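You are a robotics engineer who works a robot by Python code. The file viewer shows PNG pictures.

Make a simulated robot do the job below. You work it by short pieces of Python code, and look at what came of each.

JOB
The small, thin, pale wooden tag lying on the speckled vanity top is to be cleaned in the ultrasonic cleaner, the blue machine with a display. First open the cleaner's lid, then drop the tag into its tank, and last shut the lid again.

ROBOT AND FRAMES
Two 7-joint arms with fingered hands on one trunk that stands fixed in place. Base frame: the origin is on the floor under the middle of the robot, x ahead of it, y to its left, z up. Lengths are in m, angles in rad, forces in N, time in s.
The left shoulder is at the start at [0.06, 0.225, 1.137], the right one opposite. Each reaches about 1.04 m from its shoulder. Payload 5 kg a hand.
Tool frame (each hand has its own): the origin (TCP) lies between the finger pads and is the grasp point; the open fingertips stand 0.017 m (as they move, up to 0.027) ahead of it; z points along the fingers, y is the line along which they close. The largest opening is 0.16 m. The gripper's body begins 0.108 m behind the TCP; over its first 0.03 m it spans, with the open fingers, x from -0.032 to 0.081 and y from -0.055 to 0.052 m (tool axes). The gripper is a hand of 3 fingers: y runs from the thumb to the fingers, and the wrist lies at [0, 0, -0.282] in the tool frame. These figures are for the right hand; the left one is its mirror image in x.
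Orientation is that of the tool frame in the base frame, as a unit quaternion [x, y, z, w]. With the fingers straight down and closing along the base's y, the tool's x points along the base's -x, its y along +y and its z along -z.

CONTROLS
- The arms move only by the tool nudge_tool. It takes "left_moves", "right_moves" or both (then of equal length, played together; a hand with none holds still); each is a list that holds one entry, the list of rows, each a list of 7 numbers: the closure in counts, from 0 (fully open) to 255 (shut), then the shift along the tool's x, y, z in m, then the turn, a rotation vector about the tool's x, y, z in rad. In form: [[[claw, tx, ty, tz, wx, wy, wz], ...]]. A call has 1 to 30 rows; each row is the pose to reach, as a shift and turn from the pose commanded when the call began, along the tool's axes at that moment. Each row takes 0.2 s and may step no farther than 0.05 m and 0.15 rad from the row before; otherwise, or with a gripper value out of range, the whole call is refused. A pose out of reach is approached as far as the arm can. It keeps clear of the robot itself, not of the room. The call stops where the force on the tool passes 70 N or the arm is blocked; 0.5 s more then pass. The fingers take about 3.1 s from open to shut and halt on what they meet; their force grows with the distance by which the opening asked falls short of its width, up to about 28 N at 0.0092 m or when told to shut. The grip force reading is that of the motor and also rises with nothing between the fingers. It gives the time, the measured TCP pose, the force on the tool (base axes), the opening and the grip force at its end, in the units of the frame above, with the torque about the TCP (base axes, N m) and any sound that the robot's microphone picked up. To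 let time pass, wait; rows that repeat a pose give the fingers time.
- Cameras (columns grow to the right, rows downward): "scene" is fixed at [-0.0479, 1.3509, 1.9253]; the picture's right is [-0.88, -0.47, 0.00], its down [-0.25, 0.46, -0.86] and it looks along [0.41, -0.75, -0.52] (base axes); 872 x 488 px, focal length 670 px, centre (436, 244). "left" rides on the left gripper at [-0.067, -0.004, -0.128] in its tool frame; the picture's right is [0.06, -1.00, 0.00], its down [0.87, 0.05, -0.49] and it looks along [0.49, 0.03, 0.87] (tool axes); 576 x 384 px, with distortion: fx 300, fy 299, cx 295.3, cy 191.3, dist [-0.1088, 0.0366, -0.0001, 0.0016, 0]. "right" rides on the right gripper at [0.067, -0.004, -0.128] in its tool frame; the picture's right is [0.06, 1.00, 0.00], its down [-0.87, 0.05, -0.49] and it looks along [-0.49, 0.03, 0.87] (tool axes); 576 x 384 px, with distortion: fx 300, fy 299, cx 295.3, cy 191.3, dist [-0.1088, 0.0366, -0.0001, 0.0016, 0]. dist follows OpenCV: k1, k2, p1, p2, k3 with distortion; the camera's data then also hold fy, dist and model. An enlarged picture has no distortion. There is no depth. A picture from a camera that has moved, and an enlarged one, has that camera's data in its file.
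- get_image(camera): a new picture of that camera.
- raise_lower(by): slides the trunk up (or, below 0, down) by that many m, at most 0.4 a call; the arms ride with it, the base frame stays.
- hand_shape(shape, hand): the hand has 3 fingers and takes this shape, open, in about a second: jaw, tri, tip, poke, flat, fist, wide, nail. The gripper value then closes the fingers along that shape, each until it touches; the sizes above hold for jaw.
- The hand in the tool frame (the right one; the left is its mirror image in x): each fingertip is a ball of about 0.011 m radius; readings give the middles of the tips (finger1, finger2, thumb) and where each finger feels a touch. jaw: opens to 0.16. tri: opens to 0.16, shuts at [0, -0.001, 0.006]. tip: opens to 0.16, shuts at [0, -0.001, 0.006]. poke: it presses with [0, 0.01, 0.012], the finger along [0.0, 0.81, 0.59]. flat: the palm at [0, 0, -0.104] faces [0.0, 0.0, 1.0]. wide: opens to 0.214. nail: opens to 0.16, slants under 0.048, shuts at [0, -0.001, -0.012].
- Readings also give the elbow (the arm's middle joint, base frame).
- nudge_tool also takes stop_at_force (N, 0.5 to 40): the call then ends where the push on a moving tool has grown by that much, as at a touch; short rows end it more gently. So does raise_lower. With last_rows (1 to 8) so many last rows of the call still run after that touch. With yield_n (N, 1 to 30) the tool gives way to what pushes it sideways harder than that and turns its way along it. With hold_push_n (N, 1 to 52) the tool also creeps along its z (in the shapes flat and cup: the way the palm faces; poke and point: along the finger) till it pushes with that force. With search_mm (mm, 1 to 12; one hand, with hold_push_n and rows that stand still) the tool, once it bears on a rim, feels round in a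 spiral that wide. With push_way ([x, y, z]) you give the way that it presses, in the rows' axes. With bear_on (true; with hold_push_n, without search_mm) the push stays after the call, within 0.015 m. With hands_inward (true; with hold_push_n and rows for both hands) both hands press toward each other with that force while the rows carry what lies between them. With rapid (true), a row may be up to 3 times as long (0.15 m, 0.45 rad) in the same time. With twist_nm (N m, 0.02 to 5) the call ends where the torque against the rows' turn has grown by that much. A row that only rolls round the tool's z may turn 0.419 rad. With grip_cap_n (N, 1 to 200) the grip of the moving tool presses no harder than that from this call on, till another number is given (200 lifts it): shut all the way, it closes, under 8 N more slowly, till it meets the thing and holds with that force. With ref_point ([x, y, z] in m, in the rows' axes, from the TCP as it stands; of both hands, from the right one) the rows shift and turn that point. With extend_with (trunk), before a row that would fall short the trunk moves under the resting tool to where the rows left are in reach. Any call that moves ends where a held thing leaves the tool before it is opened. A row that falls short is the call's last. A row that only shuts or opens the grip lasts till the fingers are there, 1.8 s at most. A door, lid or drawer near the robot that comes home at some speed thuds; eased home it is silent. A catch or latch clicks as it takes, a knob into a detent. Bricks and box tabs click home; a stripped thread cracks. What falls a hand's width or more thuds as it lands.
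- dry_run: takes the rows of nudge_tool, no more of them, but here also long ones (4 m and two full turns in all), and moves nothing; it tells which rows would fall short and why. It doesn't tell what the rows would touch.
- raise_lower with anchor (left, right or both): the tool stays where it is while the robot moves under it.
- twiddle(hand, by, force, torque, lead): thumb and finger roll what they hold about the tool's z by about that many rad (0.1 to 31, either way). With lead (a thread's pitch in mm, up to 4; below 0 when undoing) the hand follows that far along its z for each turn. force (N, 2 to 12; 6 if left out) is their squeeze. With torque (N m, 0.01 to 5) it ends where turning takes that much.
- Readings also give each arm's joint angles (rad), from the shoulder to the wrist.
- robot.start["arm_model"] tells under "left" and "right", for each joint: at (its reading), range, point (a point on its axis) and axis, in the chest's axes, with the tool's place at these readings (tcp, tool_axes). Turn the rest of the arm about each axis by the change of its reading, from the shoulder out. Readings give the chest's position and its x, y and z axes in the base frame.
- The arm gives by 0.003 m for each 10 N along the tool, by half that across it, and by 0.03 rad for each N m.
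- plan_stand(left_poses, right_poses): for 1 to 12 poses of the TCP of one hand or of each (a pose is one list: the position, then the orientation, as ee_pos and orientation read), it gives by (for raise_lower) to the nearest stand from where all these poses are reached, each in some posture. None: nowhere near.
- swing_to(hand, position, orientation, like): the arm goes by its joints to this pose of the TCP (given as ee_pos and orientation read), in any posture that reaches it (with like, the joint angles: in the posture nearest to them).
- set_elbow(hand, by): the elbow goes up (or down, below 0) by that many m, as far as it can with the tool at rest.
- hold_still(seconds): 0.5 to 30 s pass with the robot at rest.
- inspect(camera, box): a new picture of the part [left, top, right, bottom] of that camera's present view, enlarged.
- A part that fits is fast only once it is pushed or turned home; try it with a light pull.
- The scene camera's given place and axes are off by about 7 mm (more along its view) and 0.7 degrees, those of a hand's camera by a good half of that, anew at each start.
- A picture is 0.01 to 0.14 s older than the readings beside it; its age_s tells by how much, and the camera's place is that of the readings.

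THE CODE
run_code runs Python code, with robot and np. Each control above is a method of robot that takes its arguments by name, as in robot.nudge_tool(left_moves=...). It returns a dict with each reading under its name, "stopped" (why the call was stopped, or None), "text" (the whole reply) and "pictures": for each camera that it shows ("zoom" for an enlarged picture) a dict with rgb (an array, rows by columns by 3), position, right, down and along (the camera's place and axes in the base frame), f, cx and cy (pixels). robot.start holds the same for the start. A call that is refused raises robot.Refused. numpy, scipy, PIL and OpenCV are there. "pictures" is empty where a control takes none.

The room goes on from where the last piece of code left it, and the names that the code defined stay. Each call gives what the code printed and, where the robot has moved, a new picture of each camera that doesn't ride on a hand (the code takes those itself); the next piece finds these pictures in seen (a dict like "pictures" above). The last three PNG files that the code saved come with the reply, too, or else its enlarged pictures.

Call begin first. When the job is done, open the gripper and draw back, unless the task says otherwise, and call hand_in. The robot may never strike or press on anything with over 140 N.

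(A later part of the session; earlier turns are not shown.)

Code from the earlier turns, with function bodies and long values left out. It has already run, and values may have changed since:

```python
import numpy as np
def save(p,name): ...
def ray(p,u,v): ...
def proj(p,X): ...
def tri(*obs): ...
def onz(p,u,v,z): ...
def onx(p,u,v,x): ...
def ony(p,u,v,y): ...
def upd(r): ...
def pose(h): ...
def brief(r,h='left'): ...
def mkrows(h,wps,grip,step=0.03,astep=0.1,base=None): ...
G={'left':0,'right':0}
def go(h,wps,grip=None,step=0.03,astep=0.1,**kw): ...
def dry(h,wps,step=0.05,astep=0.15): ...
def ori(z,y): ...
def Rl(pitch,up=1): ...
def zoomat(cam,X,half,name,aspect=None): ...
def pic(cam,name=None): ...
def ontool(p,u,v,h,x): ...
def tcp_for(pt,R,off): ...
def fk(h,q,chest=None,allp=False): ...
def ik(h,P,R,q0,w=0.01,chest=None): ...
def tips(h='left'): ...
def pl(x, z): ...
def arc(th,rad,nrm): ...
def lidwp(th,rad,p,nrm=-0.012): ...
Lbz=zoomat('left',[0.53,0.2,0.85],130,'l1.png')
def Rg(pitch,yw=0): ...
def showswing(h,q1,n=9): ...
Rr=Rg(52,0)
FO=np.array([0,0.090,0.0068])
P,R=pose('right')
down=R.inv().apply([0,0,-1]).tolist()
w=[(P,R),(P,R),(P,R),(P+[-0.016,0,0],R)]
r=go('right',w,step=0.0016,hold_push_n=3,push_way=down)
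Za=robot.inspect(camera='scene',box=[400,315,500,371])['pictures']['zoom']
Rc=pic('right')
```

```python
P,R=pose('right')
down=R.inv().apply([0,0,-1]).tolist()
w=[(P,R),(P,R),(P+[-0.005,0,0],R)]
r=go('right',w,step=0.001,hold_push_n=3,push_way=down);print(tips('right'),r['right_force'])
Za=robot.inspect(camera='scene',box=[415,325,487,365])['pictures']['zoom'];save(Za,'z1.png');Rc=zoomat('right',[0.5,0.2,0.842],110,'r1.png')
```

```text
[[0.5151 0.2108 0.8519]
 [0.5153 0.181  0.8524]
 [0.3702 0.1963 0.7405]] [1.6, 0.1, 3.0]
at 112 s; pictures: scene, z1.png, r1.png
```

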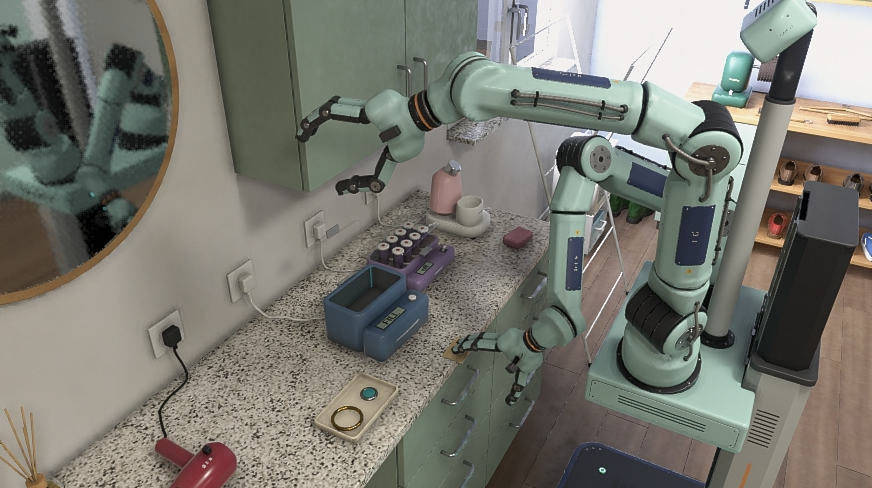

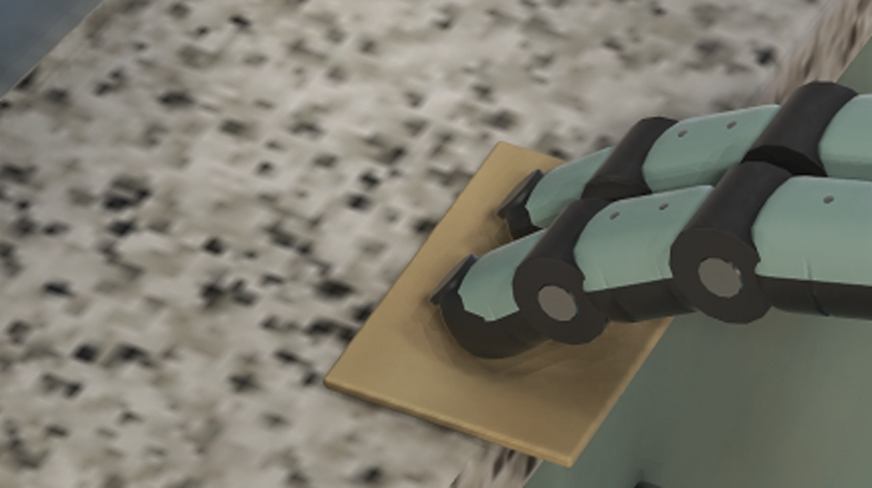

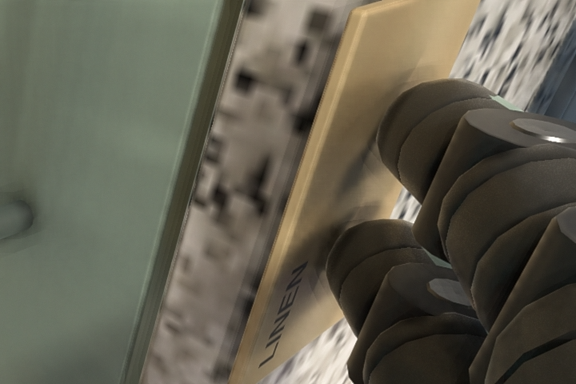

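```python
P,R=pose('right')
down=R.inv().apply([0,0,-1]).tolist()
w=[(P,R),(P,R),(P+[-0.0025,0,0],R),(P+[-0.0025,0,0],R)]
r=go('right',w,step=0.0007,hold_push_n=3,push_way=down);print(tips('right'),r['right_force'])
P,R=pose('right')
r=go('right',[(P+[0.0005,0,0.004],R)],step=0.001);print(tips('right'),r['right_force'])
Za=robot.inspect(camera='scene',box=[415,325,487,365])['pictures']['zoom'];save(Za,'z0.png')
P,R=pose('right')
r=go('right',[(P+[0.0,0,0.05],R)],step=0.008);print(tips('right'),r['right_force'])
Za=robot.inspect(camera='scene',box=[415,325,487,365])['pictures']['zoom'];save(Za,'z1.png');Rc=zoomat('right',[0.5,0.2,0.842],130,'r1.png')
```

```text
[[0.5126 0.2091 0.8521]
 [0.5131 0.1797 0.8524]
 [0.3683 0.1944 0.7406]] [1.6, 1.0, 2.8]
[[0.5115 0.2092 0.8549]
 [0.5097 0.1796 0.8547]
 [0.3667 0.1943 0.7442]] [0.1, -0.6, 0.8]
[[0.5104 0.2116 0.9043]
 [0.5107 0.1812 0.9028]
 [0.3654 0.1963 0.7938]] [0.1, 0.1, -0.2]
at 118 s; pictures: scene, z0.png, z1.png, r1.png
```

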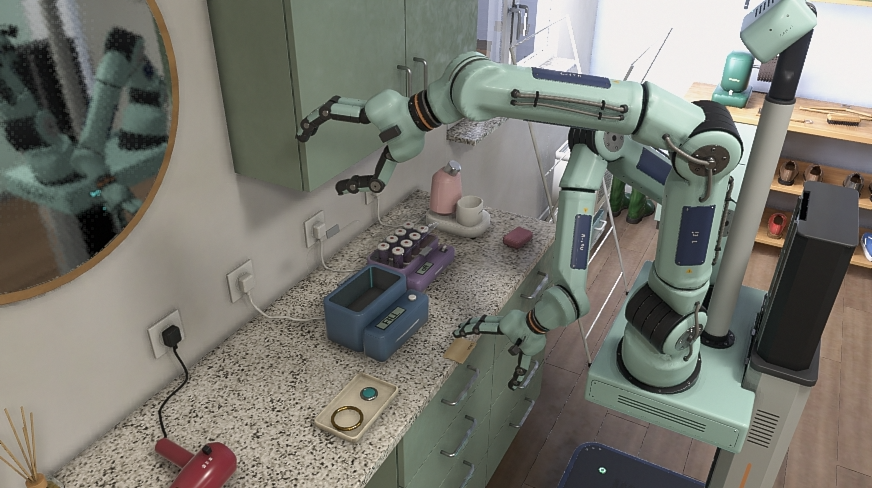

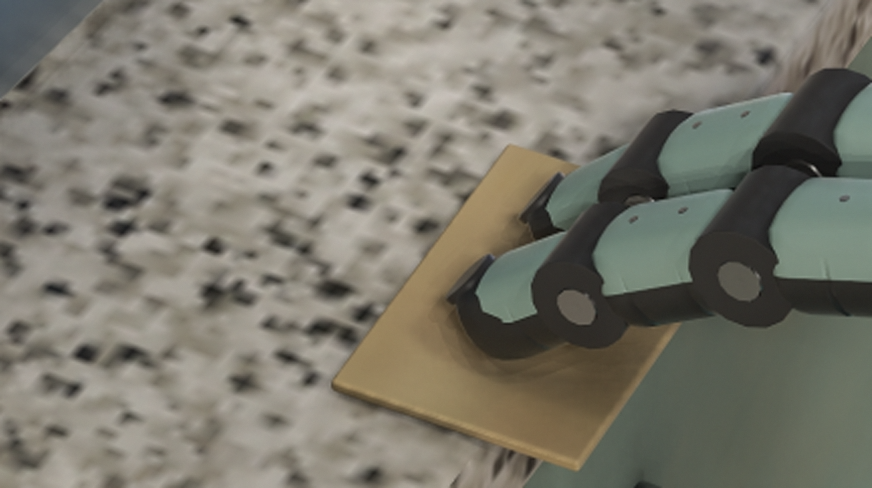

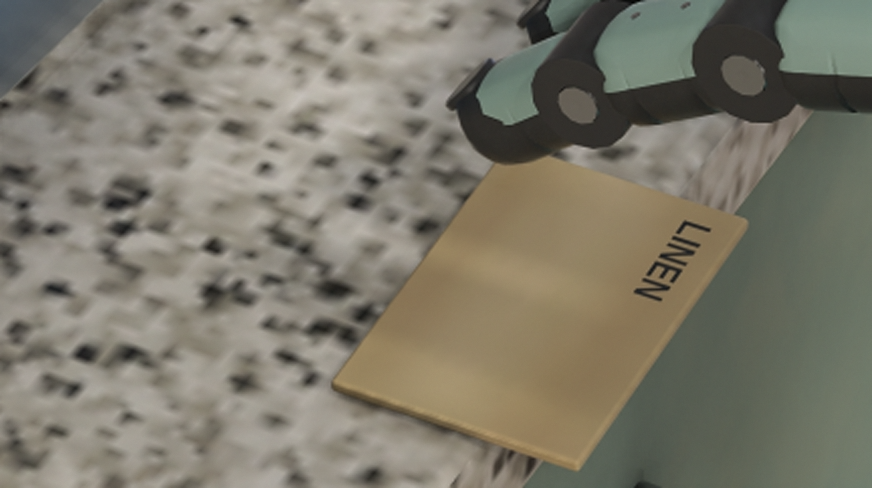

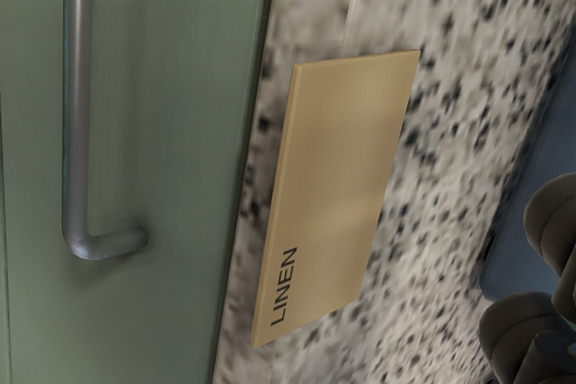

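```python
Rk=Rg(30,0)
THr=np.array([0,-0.030,0.0055])
wp=[([0.45,0.196,0.88],Rg(45,0),200),(tcp_for([0.455,0.196,0.82],Rk,THr),Rk,200),(tcp_for([0.492,0.196,0.82],Rk,THr),Rk,200)]
print(dry('right',wp))
print(dry('right',wp+[([0.50,0.196,0.90],Rk),([0.56,0.2,1.05],Rg(40)),([0.74,0.225,1.07],Rg(60,-4)),([0.76,0.225,0.95],Rg(65,-4))],step=0.06))
```

```text
every row is in reach
right fingertips at the last pose, as now bent (base frame): [[0.555, 0.209, 0.924], [0.554, 0.179, 0.924], [0.462, 0.194, 0.767]]
every row is in reach
right fingertips at the last pose, as now bent (base frame): [[0.847, 0.23, 0.983], [0.844, 0.2, 0.983], [0.68, 0.228, 0.907]]
at 118 s; pictures: scene
```

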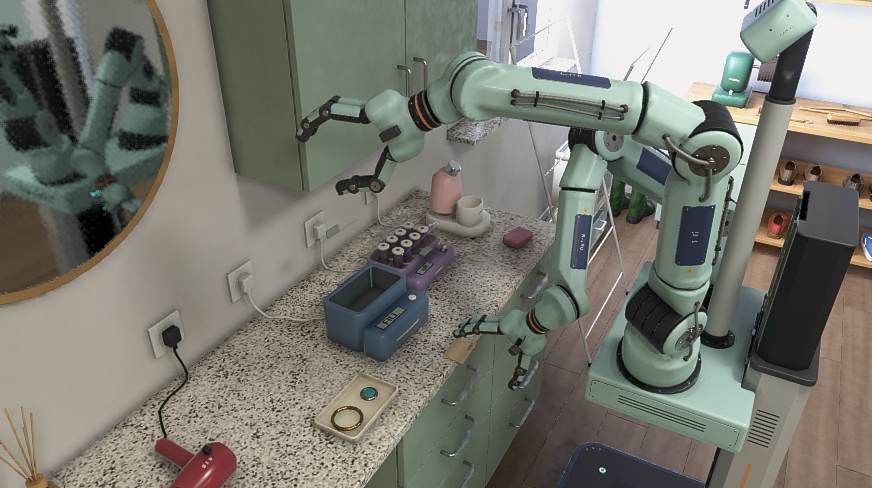

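```python
r=go('right',[([0.445,0.196,0.885],Rg(45,0),200),([0.445,0.196,0.885],Rg(45,0),200)],step=0.005,astep=0.03)
r=upd(robot.hold_still(seconds=1.5));print(r['right_finger_gap'],tips('right'))
r=go('right',[(tcp_for([0.452,0.197,0.82],Rk,THr),Rk,200)],step=0.005,astep=0.03);brief(r,'right');print(tips('right'))
Za=zoomat('scene',[0.48,0.2,0.84],72,'z1.png');Rc=pic('right')
```

```text
0.0341 [[0.4699 0.209  0.9005]
 [0.4703 0.1802 0.9007]
 [0.4285 0.1956 0.8598]]
stopped: None t 123.5
  ee_pos [0.4607, 0.1961, 0.8515]
  orientation [0.615, 0.614, 0.348, 0.351]
  force [0.4, 0.8, -0.1]
  torque [0.02, 0.0, 0.0]
  finger_gap 0.0341
  finger_force 0.1
  fingertips [[0.0144, 0.0275, 0.0061], [-0.0144, 0.0279, 0.0062], [-0.0003, -0.0299, 0.0044]]
  joint angles [-1.108, 1.286, 0.035, 2.004, 1.642, -1.354, 0.129]
  elbow [0.237, 0.0833, 1.3304]
[[0.48   0.2105 0.872 ]
 [0.4802 0.1817 0.8724]
 [0.4492 0.1958 0.8236]]
at 124 s; pictures: scene, z1.png, right.png
```

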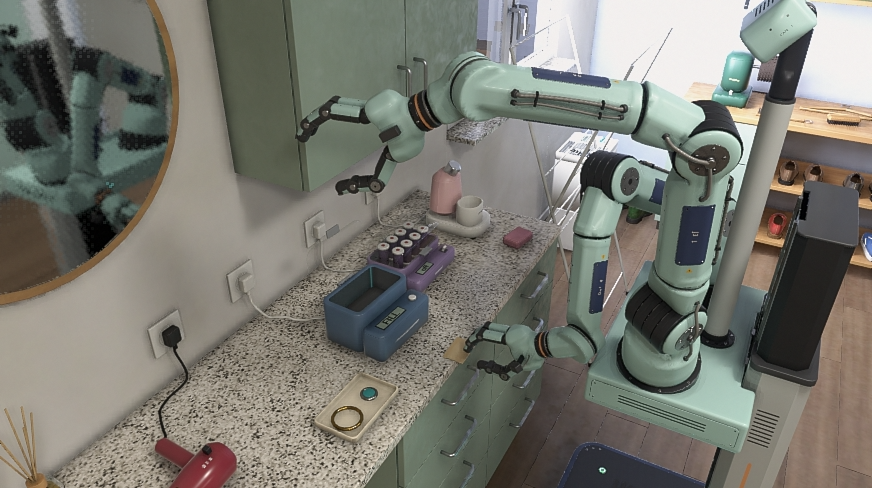

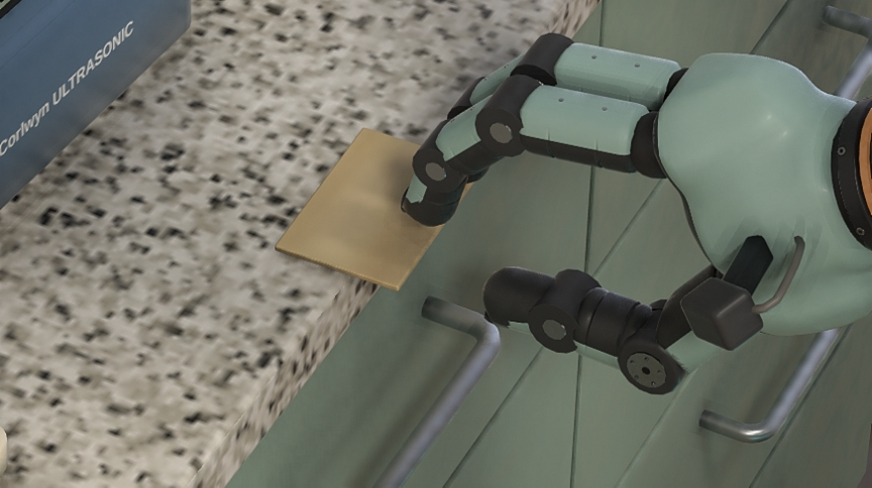

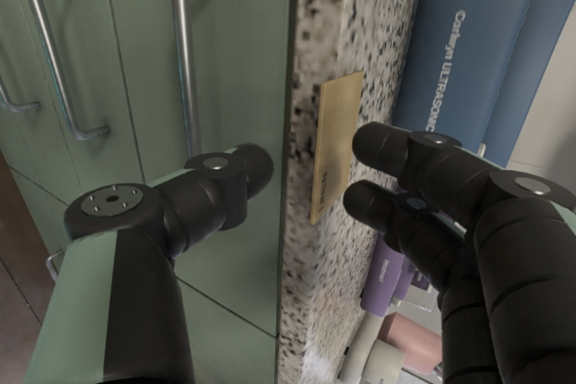

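```python
P,R=pose('right')
r=go('right',[(P+[0.012,0.001,-0.003],R),(P+[0.030,0.001,-0.003],R)],step=0.003,stop_at_force=2.5);print(tips('right'),r['stopped'])
Rc=pic('right','r0.png')
P,R=pose('right')
r=go('right',[(P+[0.022,0,0],R)],step=0.001,stop_at_force=2);brief(r,'right');print(tips('right'))
Za=zoomat('scene',[0.49,0.2,0.84],60,'z1.png');Rc=zoomat('right',[0.495,0.2,0.84],130,'r1.png')
```

```text
[[0.5101 0.212  0.8677]
 [0.5103 0.1832 0.8681]
 [0.4793 0.1973 0.8193]] None
stopped: stopped in row 17 (right hand): the force on the tool changed by as much as was asked; the commanded pose now lies on the row's line, as far along as the tool got t 130.1
  ee_pos [0.5055, 0.1986, 0.8482]
  orientation [0.616, 0.614, 0.348, 0.351]
  force [-1.3, 0.2, -0.7]
  torque [0.0, 0.05, 0.0]
  finger_gap 0.0358
  finger_force 0.1
  fingertips [[0.0144, 0.0275, 0.0061], [-0.0144, 0.0279, 0.0062], [0.0002, -0.0295, 0.0053]]
  joint angles [-1.026, 1.295, 0.016, 1.939, 1.567, -1.318, 0.058]
  elbow [0.2641, 0.0679, 1.325]
  right_touch [None, None, [0.0004, -0.0247, 0.014]]
[[0.5249 0.213  0.8687]
 [0.525  0.1842 0.869 ]
 [0.495  0.1988 0.8201]]
at 130 s; pictures: scene, r0.png, z1.png, r1.png
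```

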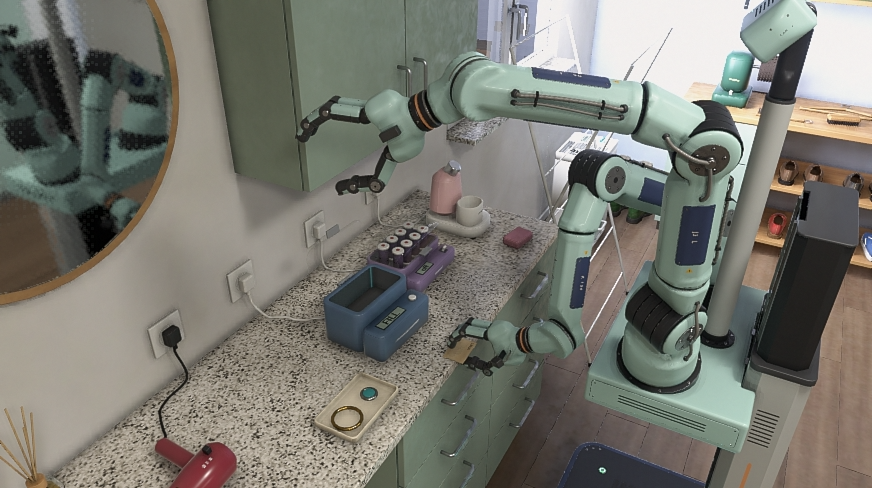

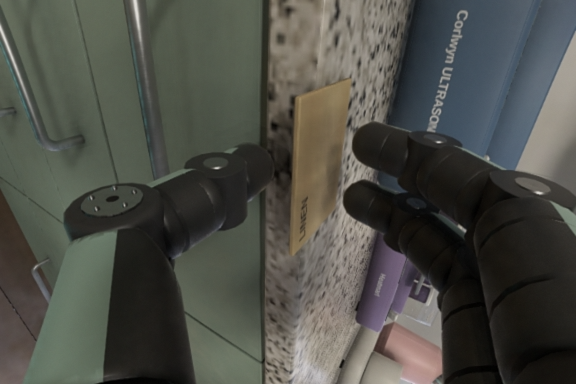

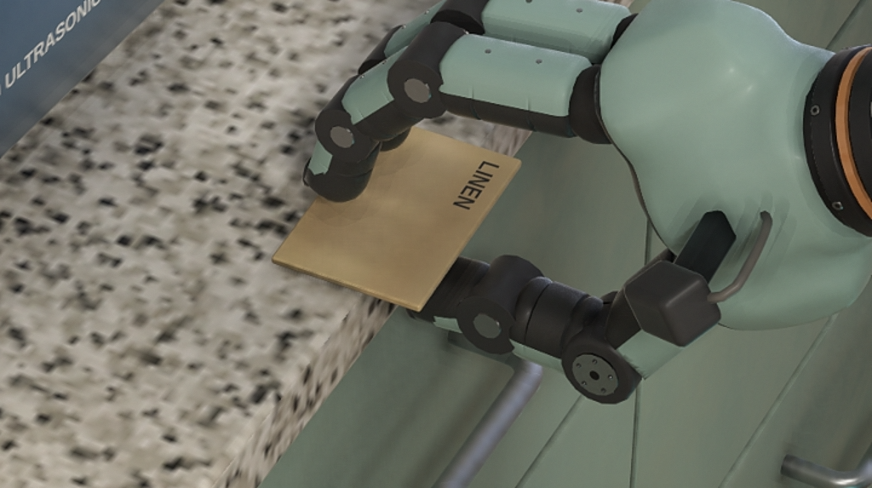

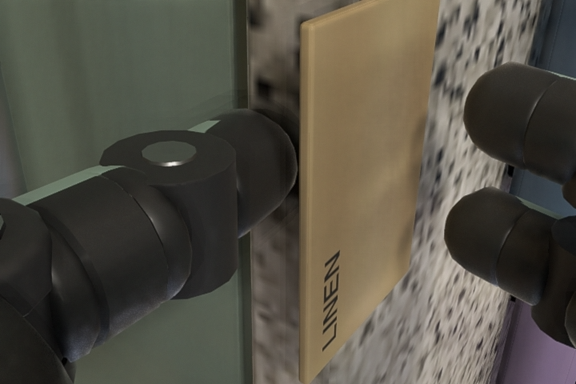

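```python
r=go('right',[([0.4962,0.1975,0.8439],Rk)],step=0.002);print(r['right_ee_pos'],tips('right'))
P,R=pose('right')
r=upd(robot.nudge_tool(right_moves=[[[g,0,0,0,0,0,0] for g in (210,220,228,234,234)]]));G['right']=234;brief(r,'right');print(tips('right'))
Za=zoomat('scene',[0.49,0.2,0.84],60,'z1.png');Rc=zoomat('right',[0.495,0.2,0.84],130,'r1.png')
```

```text
[0.4965, 0.1974, 0.8429] [[0.5157 0.2116 0.8637]
 [0.5158 0.1828 0.8638]
 [0.4866 0.1975 0.8147]]
stopped: None t 133.7
  ee_pos [0.4965, 0.1973, 0.843]
  orientation [0.614, 0.611, 0.353, 0.353]
  force [-0.6, -0.9, 0.2]
  torque [-0.03, 0.01, 0.01]
  finger_gap 0.0133
  finger_force 0.1
  fingertips [[0.0145, 0.016, 0.0061], [-0.0152, 0.0181, 0.0066], [-0.0001, -0.0174, 0.0046]]
  joint angles [-1.047, 1.309, 0.012, 1.951, 1.573, -1.333, 0.099]
  elbow [0.2592, 0.0764, 1.3182]
[[0.5099 0.2117 0.8538]
 [0.5112 0.182  0.8553]
 [0.4918 0.1973 0.8256]]
at 134 s; pictures: scene, z1.png, r1.png
```

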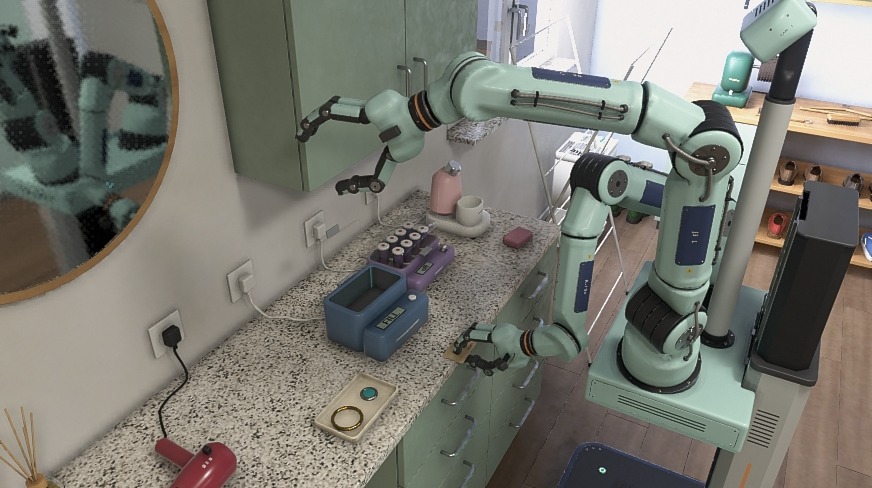

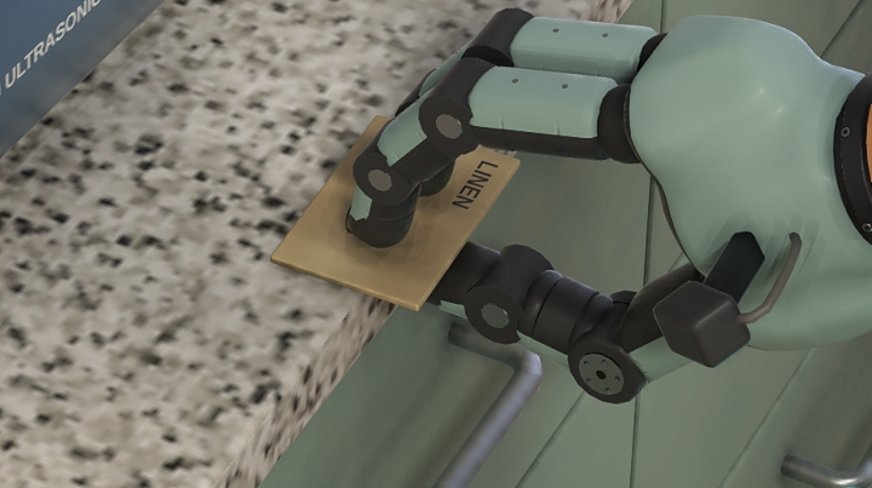

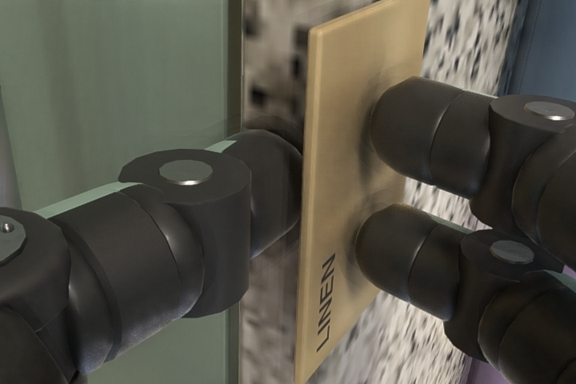

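```python
r=upd(robot.nudge_tool(right_moves=[[[g,0,0,0,0,0,0] for g in (240,245,255,255,255,255)]],grip_cap_n=8));G['right']=255;brief(r,'right');print(tips('right'))
Za=zoomat('scene',[0.49,0.2,0.84],60,'z1.png');Rc=zoomat('right',[0.495,0.2,0.84],130,'r1.png')
```

```text
stopped: None t 135.6
  ee_pos [0.4961, 0.1971, 0.8445]
  orientation [0.615, 0.611, 0.353, 0.353]
  force [-0.2, -0.1, 1.4]
  torque [0.0, -0.09, -0.02]
  finger_gap 0.0072
  finger_force 7.7
  fingertips [[0.0147, 0.0125, 0.0055], [-0.0155, 0.0142, 0.005], [0.0003, -0.0132, 0.0038]]
  joint angles [-1.049, 1.309, 0.01, 1.951, 1.574, -1.335, 0.101]
  elbow [0.2585, 0.0765, 1.3184]
  right_touch [[0.0153, 0.0059, 0.0096], [-0.0154, 0.0067, 0.0095], [-0.0012, -0.0048, -0.0019]]
[[0.5072 0.2117 0.8526]
 [0.5075 0.1815 0.8542]
 [0.4928 0.1975 0.8312]]
at 136 s; pictures: scene, z1.png, r1.png
```

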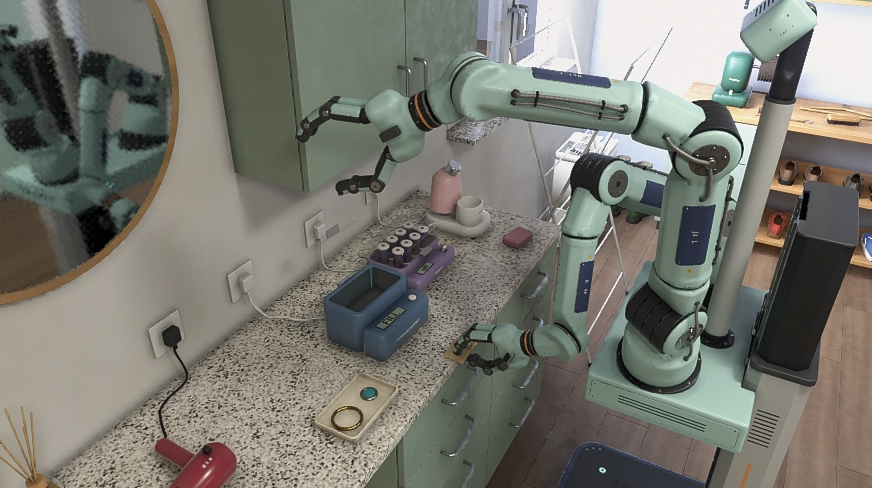

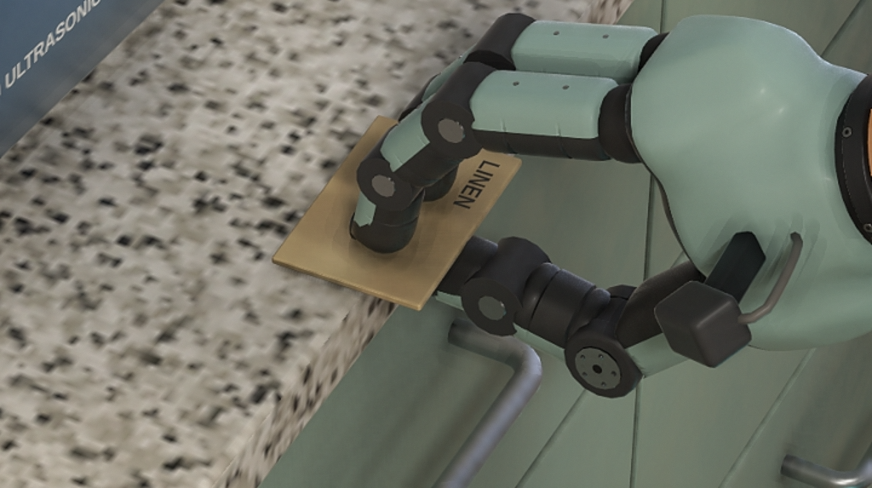

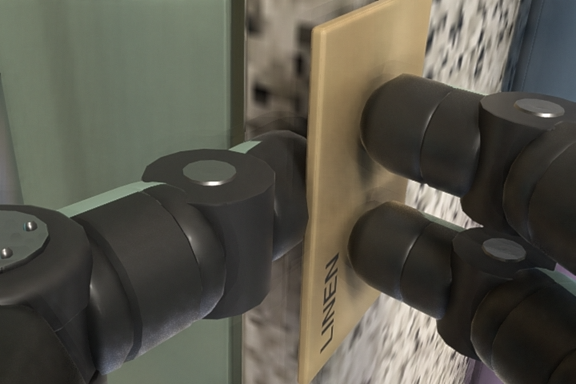

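```python
P,R=pose('right')
r=go('right',[(P+[0.0003,0,0.010],R),(P+[0.003,0,0.018],R)],step=0.0015);brief(r,'right');print(tips('right'))
Za=zoomat('scene',[0.49,0.2,0.85],60,'z1.png');Rc=zoomat('right',[0.495,0.2,0.86],130,'r1.png')
```

```text
stopped: None t 138.7
  ee_pos [0.4965, 0.197, 0.8595]
  orientation [0.616, 0.613, 0.35, 0.349]
  force [-6.2, 0.7, -1.8]
  torque [-0.02, 0.16, 0.02]
  finger_gap 0.0029
  finger_force 5.6
  fingertips [[0.0153, 0.011, 0.0049], [-0.0152, 0.0105, 0.0049], [-0.0003, -0.0128, 0.0052]]
  joint angles [-1.047, 1.264, 0.017, 1.97, 1.585, -1.319, 0.065]
  elbow [0.2575, 0.0691, 1.3348]
  right_touch [[0.0154, 0.0017, 0.0068], [-0.0156, 0.0006, 0.0068], [0.002, -0.0129, 0.0163]]
[[0.5064 0.2122 0.8665]
 [0.506  0.1817 0.866 ]
 [0.4944 0.1968 0.8458]]
at 139 s; pictures: scene, z1.png, r1.png
```

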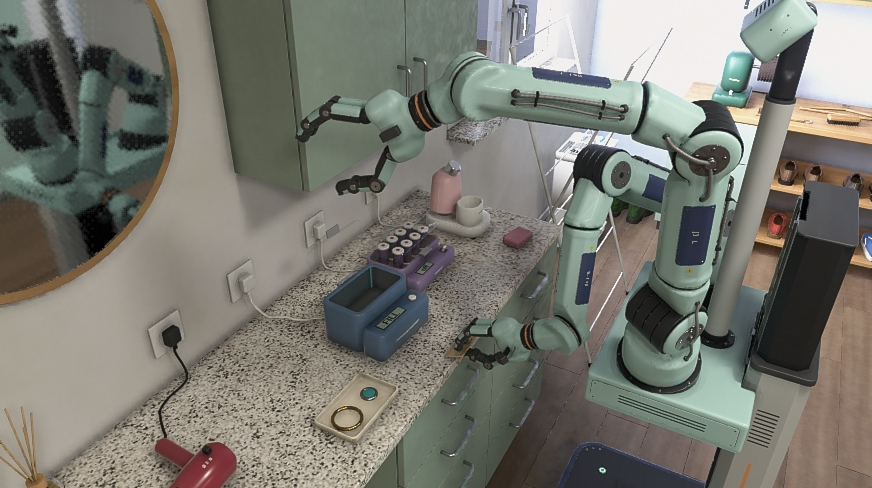

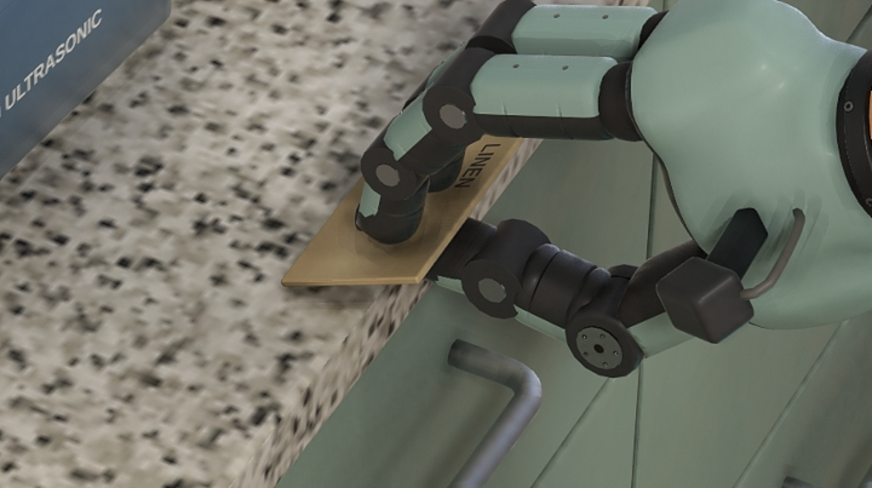

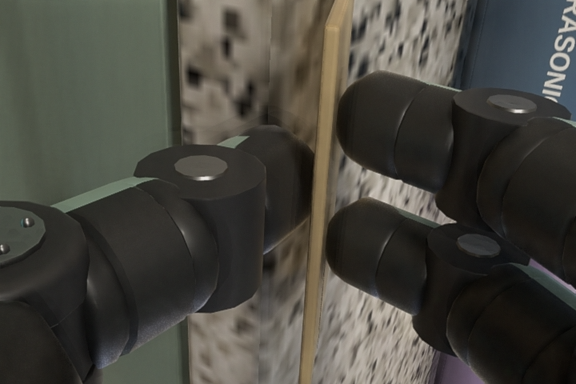

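```python
P,R=pose('right')
r=go('right',[(P+[-0.0035,0,0],R),(P+[-0.0035,0,0],R)],step=0.001,grip_cap_n=10);print(r['right_force'],r['right_finger_force'],r.get('right_touch'),r['right_ee_pos'])
P,R=pose('right')
r=go('right',[(P+[0,0,0.012],R),(P+[0.006,0,0.025],R)],step=0.0015);brief(r,'right');print(tips('right'))
Za=zoomat('scene',[0.50,0.2,0.87],60,'z1.png');Rc=zoomat('right',tips('right')[2],150,'r1.png')
```

```text
[-1.8, 0.0, -0.3] 9.6 [[0.0149, 0.0016, 0.0056], [-0.0151, 0.0015, 0.0056], [0.0008, -0.0054, 0.0075]] [0.4952, 0.1969, 0.861]
stopped: None t 144.2
  ee_pos [0.5032, 0.1968, 0.8849]
  orientation [0.615, 0.611, 0.352, 0.352]
  force [-0.1, -0.5, 0.1]
  torque [-0.01, -0.02, 0.0]
  finger_gap 0.0012
  finger_force 10.3
  fingertips [[0.0151, 0.0108, 0.0059], [-0.0149, 0.0103, 0.0066], [-0.0003, -0.0109, 0.0038]]
  joint angles [-1.049, 1.21, 0.017, 1.983, 1.602, -1.311, 0.019]
  elbow [0.255, 0.0578, 1.355]
  right_touch [[0.015, 0.0011, 0.0056], [-0.0144, 0.0009, 0.0048], [-0.0004, -0.0022, 0.0046]]
[[0.5138 0.2118 0.8913]
 [0.514  0.1818 0.8904]
 [0.501  0.1965 0.8736]]
at 144 s; pictures: scene, z1.png, r1.png
```

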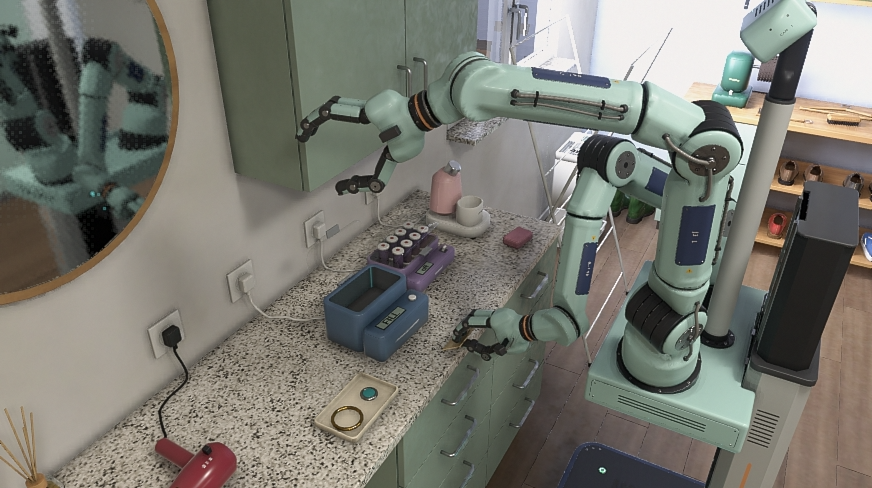

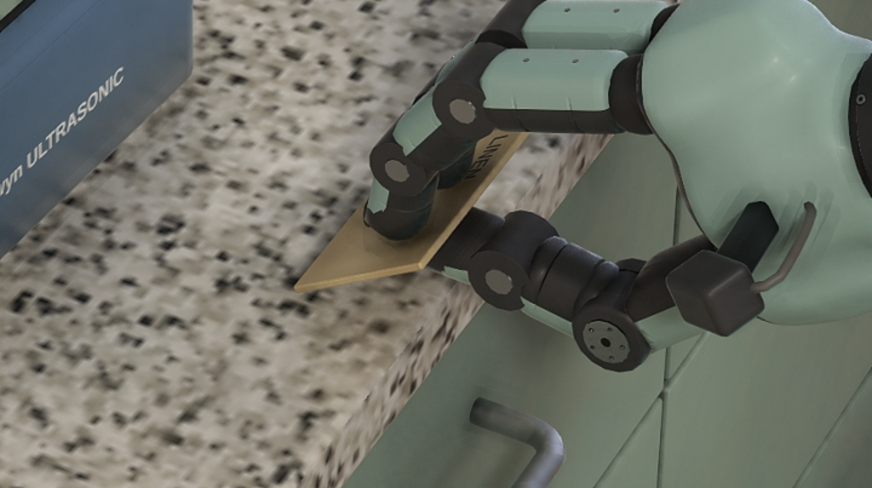

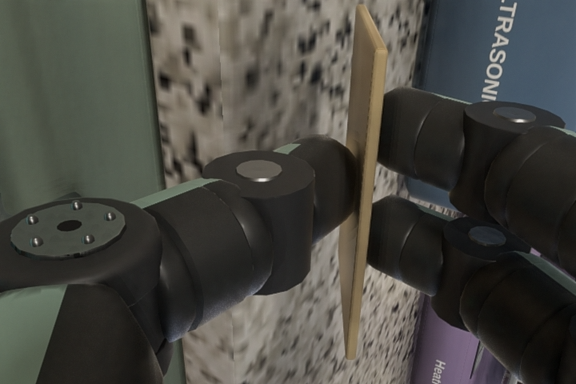

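```python
R65=Rg(65,-3.7)
wp=[([0.535,0.197,0.92],Rg(32)),([0.56,0.20,1.00],Rg(40)),([0.62,0.21,1.06],Rg(50,-2))]
wp2=[([0.70,0.22,1.065],Rg(60,-3.7)),([0.745,0.222,1.04],R65)]
t=dry('right',wp+wp2+[([0.765,0.222,0.955],R65)]);print(t)
if t.startswith('every'):
    r=go('right',wp,step=0.01,astep=0.03);print(r['stopped'],r['right_finger_gap'],r.get('right_touch'))
    r=go('right',wp2,step=0.008,astep=0.03);brief(r,'right');print(tips('right'))
Zb=zoomat('scene',[0.75,0.22,1.0],90,'z1.png');Rd=pic('right')
```

```text
every row is in reach
right fingertips at the last pose, as now bent (base frame): [[0.776, 0.238, 0.956], [0.774, 0.208, 0.956], [0.755, 0.224, 0.949]]
None 0.0 [[0.0156, 0.0017, 0.0045], [-0.0159, 0.001, 0.0051], [0.0003, -0.0021, 0.0048]]
stopped: None t 153.4
  ee_pos [0.7452, 0.2179, 1.0417]
  orientation [0.711, 0.667, 0.151, 0.16]
  force [1.0, 0.2, 2.0]
  torque [-0.02, -0.02, 0.03]
  finger_gap 0.0
  finger_force 10.1
  fingertips [[0.015, 0.0093, 0.0062], [-0.0142, 0.0089, 0.0041], [-0.0004, -0.0111, 0.0053]]
  joint angles [-0.581, 1.3, 0.419, 0.649, 2.546, -1.503, -1.682]
  elbow [0.3838, -0.0355, 1.2863]
  right_touch [[0.0152, 0.0014, 0.0051], [-0.0151, 0.0011, 0.0055], [0.0004, -0.0016, 0.0046]]
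[[0.7572 0.2322 1.0401]
 [0.7541 0.2031 1.0418]
 [0.7374 0.218  1.0321]]
at 153 s; pictures: scene, z1.png, right.png
```

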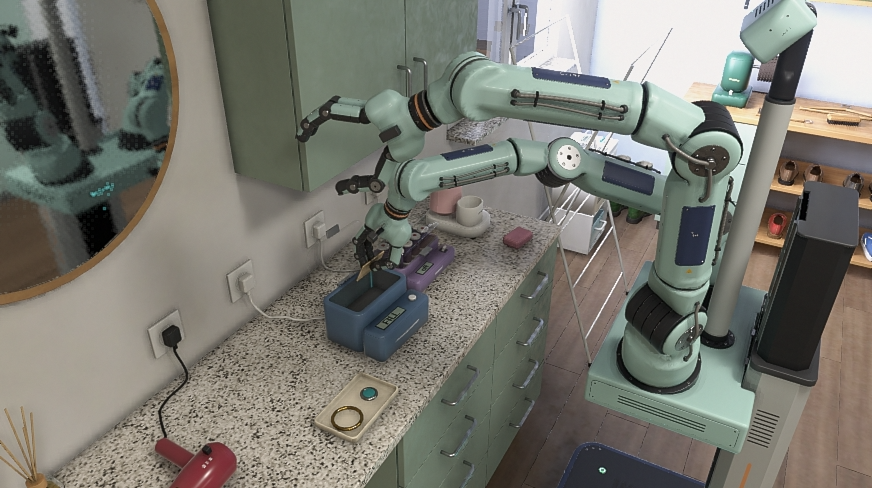

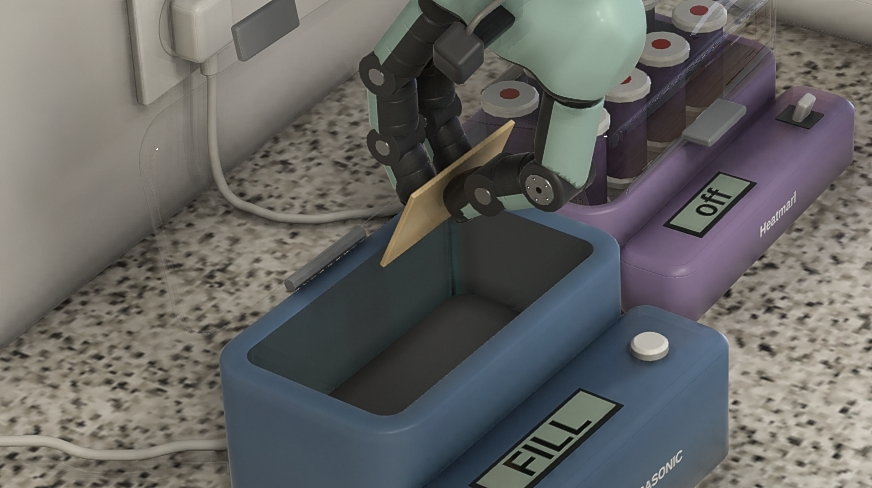

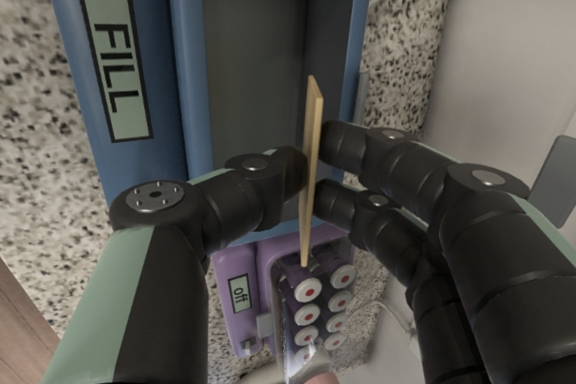

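```python
print('rim',[onz(Rd,u,v,0.962) for u,v in [(204,10),(211,160),(354,10),(340,110)]])
print('scene rim',[onz(Zb,u,v,0.969) for u,v in [(246,358),(388,415),(594,250)]],'floor corner',ony(Zb,456,294,0.139))
r=go('right',[([0.762,0.222,1.01],R65),([0.768,0.222,0.975],R65)],step=0.005,stop_at_force=3);print(r['stopped'],r['right_ee_pos'],r['right_force'])
Zb=zoomat('scene',[0.75,0.22,0.97],80,'z1.png');Rd=pic('right')
```

```text
rim [array([0.7259, 0.2935, 0.962 ]), array([0.7188, 0.2027, 0.962 ]), array([0.8258, 0.2942, 0.962 ]), array([0.8204, 0.2252, 0.962 ])]
scene rim [array([0.8075, 0.3127, 0.969 ]), array([0.7182, 0.3184, 0.969 ]), array([0.7036, 0.1469, 0.969 ])] floor corner [0.799  0.139  0.9045]
None [0.7684, 0.2231, 0.9733] [-0.5, 0.4, -1.1]
at 157 s; pictures: scene, z1.png, right.png
```

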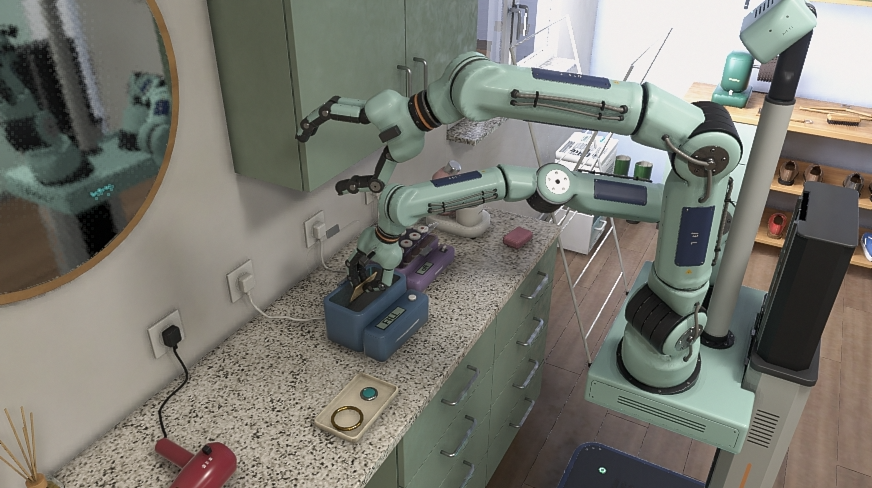

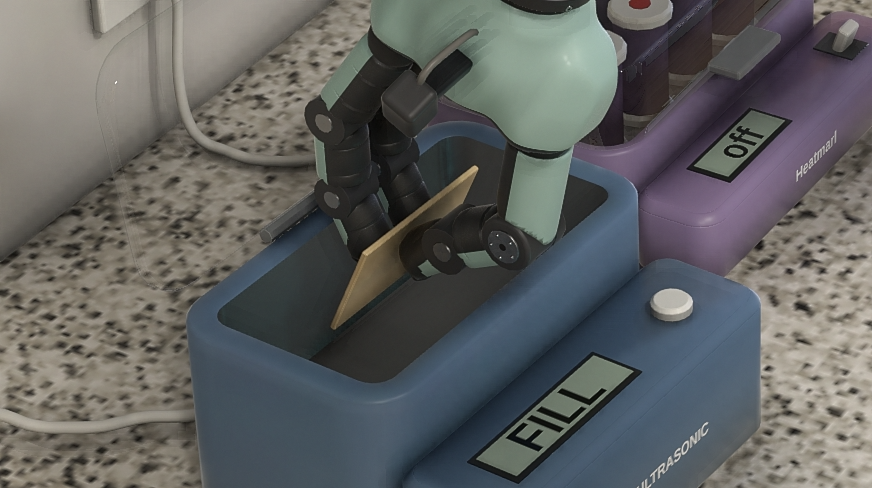

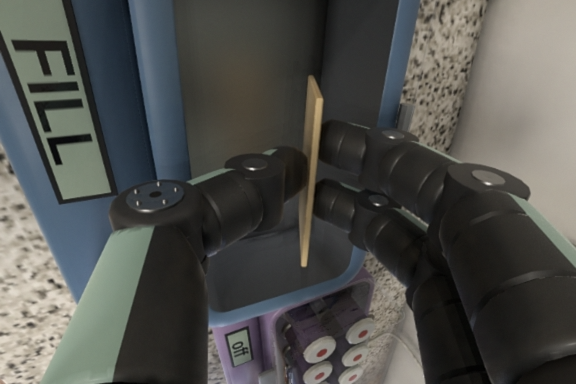

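```python
P,R=pose('right')
r=go('right',[(P+[0,0,-0.010],R)],step=0.002,stop_at_force=3);print(r['stopped'],r['right_ee_pos'],r['right_force'])
r=upd(robot.nudge_tool(right_moves=[[[g,0,0,0,0,0,0] for g in (245,235,225,215,215,215)]]));G['right']=215;brief(r,'right');print([l for l in r['text'].split('\n') if 'sound' in l or 'hear' in l or 'thud' in l])
Zb=zoomat('scene',[0.75,0.22,0.97],80,'z1.png');Rd=pic('right')
```

```text
None [0.7685, 0.225, 0.9638] [-0.5, 0.3, -0.3]
stopped: None t 161.7
  ee_pos [0.7696, 0.2233, 0.9659]
  orientation [0.714, 0.667, 0.147, 0.156]
  force [5.9, 0.1, 5.2]
  torque [-0.03, 0.3, -0.06]
  finger_gap 0.027
  finger_force 0.1
  fingertips [[0.015, 0.0237, 0.0057], [-0.0148, 0.023, 0.0064], [0.0, -0.024, 0.0033]]
  joint angles [-0.55, 1.473, 0.494, 0.483, 2.447, -1.471, -1.744]
  elbow [0.394, -0.0143, 1.2189]
  right_touch [None, None, [-0.0002, -0.051, -0.0176]]
[]
at 162 s; pictures: scene, z1.png, right.png
```

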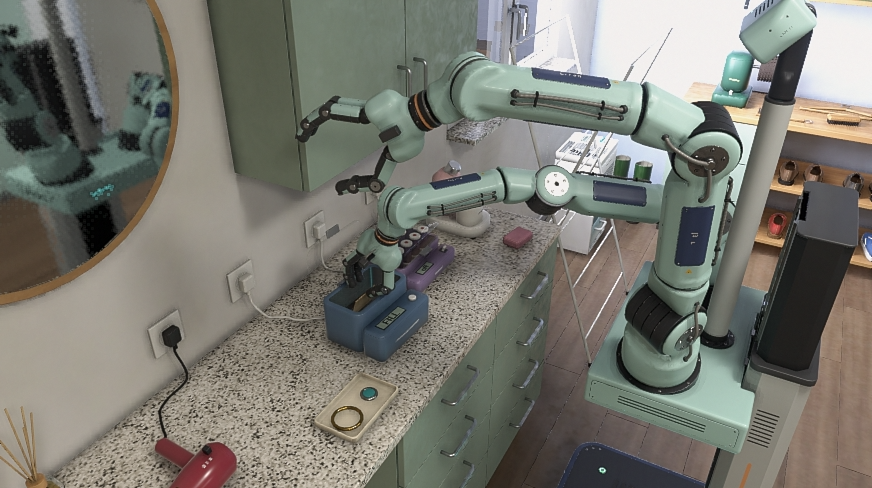

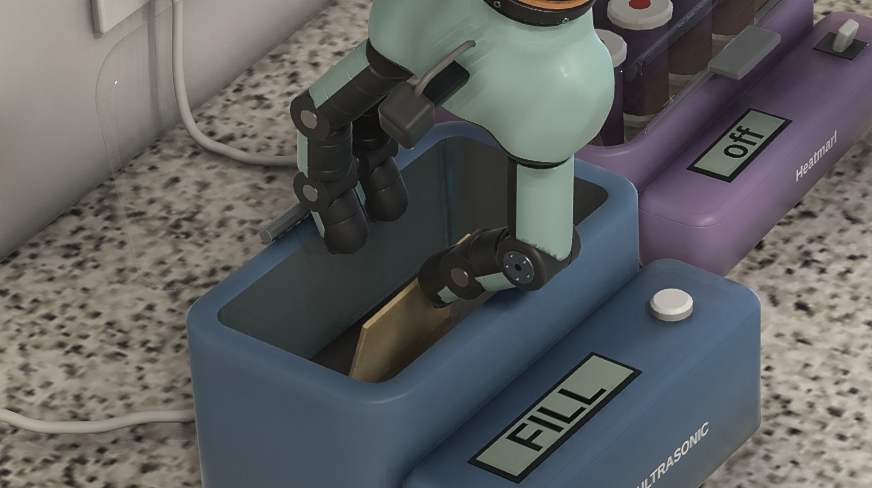

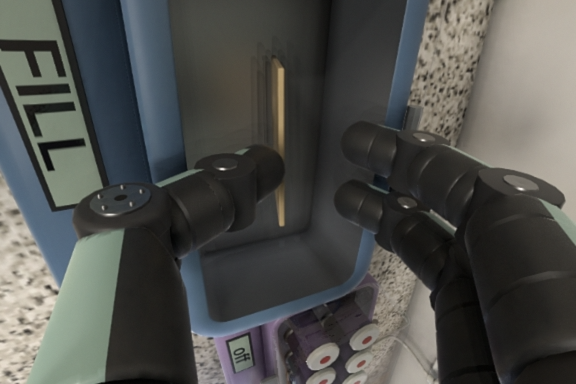

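```python
P,R=pose('right')
r=go('right',[(P+[0.001,0,0.012],R),(P+[-0.003,0,0.04],R),(P+[-0.025,0,0.085],R)],step=0.005);brief(r,'right');print([l for l in r['text'].split('\n') if 'sound' in l or 'hear' in l or 'thud' in l])
Zb=zoomat('scene',[0.75,0.22,1.0],90,'z1.png');Rd=pic('right')
```

```text
stopped: None t 166.2
  ee_pos [0.7429, 0.2234, 1.0486]
  orientation [0.713, 0.667, 0.148, 0.157]
  force [0.9, 0.0, -0.7]
  torque [0.01, 0.04, 0.02]
  finger_gap 0.0251
  finger_force 0.0
  fingertips [[0.015, 0.0237, 0.0057], [-0.0148, 0.023, 0.0064], [-0.0001, -0.0251, 0.0048]]
  joint angles [-0.572, 1.332, 0.531, 0.586, 2.489, -1.585, -1.665]
  elbow [0.3852, -0.0303, 1.276]
[]
at 166 s; pictures: scene, z1.png, right.png
```

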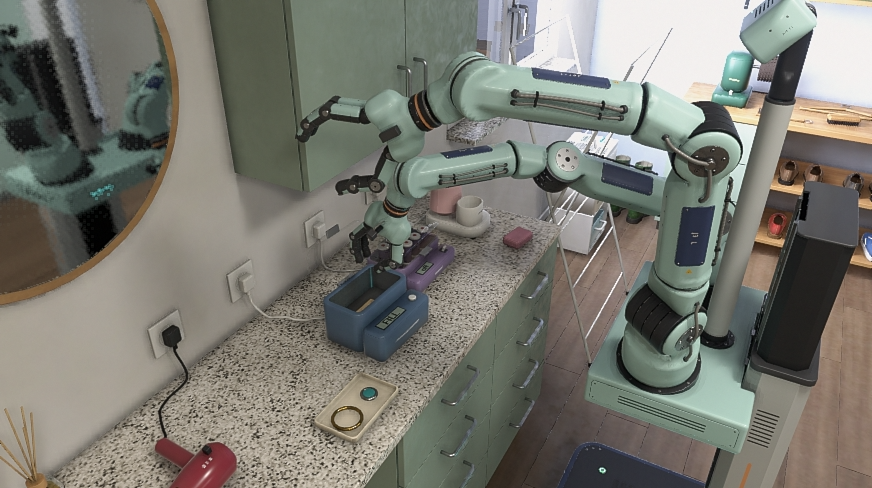

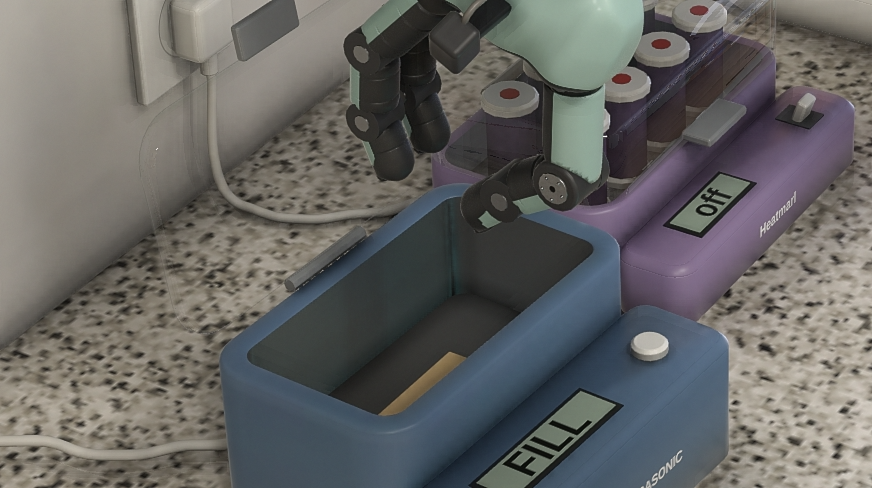

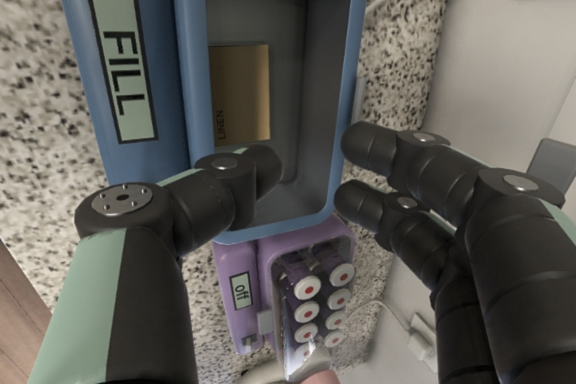

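```python
wp=[([0.66,0.20,1.09],Rg(50,0)),([0.58,0.05,1.13],Rg(45,5)),([0.56,-0.18,1.18],Rg(35,10))]
t=dry('right',wp);print(t)
if t.startswith('every'):
    r=go('right',wp,step=0.022);brief(r,'right')
    wp=[([0.62,0.40,1.30],Rl(40),200),([0.70,0.225,1.14],Rl(48),200)]
    t=dry('left',wp+[([0.81,0.217,1.135],Rl(48)),([0.85,0.215,1.09],Rl(48)),([0.76,0.22,1.085],Rl(40)),([0.70,0.226,0.98],Rl(30))]);print(t)
    if t.startswith('every'):
        r=go('left',wp,step=0.018);brief(r)
Zb=zoomat('scene',[0.78,0.22,1.05],110,'z1.png');Ld=pic('left')
```

```text
every row is in reach
right fingertips at the last pose, as now bent (base frame): [[0.577, -0.161, 1.196], [0.582, -0.191, 1.196], [0.551, -0.181, 1.158]]
stopped: None t 171.6
  ee_pos [0.5606, -0.1785, 1.1805]
  orientation [0.571, 0.68, 0.353, 0.296]
  force [-0.2, -0.8, 0.2]
  torque [0.01, 0.01, -0.01]
  finger_gap 0.0251
  finger_force 0.2
  fingertips [[0.015, 0.0237, 0.0057], [-0.0148, 0.023, 0.0064], [-0.0001, -0.0251, 0.0048]]
  joint angles [-0.028, -0.103, 0.227, 2.417, 1.337, -0.309, -1.384]
  elbow [0.0549, -0.3556, 1.5189]
every row is in reach
left fingertips at the last pose, as now bent (base frame): [[0.73, 0.207, 1.023], [0.734, 0.237, 1.023], [0.677, 0.226, 0.932]]
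stopped: None t 177.5
  ee_pos [0.7007, 0.224, 1.1403]
  orientation [0.681, 0.638, 0.245, 0.263]
  force [0.0, -0.5, -0.4]
  torque [-0.01, 0.02, -0.02]
  finger_gap 0.0331
  finger_force 0.1
  fingertips [[-0.0154, 0.0285, 0.0072], [0.0143, 0.0277, 0.0071], [-0.0005, -0.0286, 0.0049]]
  joint angles [0.45, 0.339, 0.712, 1.92, -1.431, 0.649, 0.784]
  elbow [0.2163, 0.3928, 1.4693]
at 178 s; pictures: scene, z1.png, left.png
```

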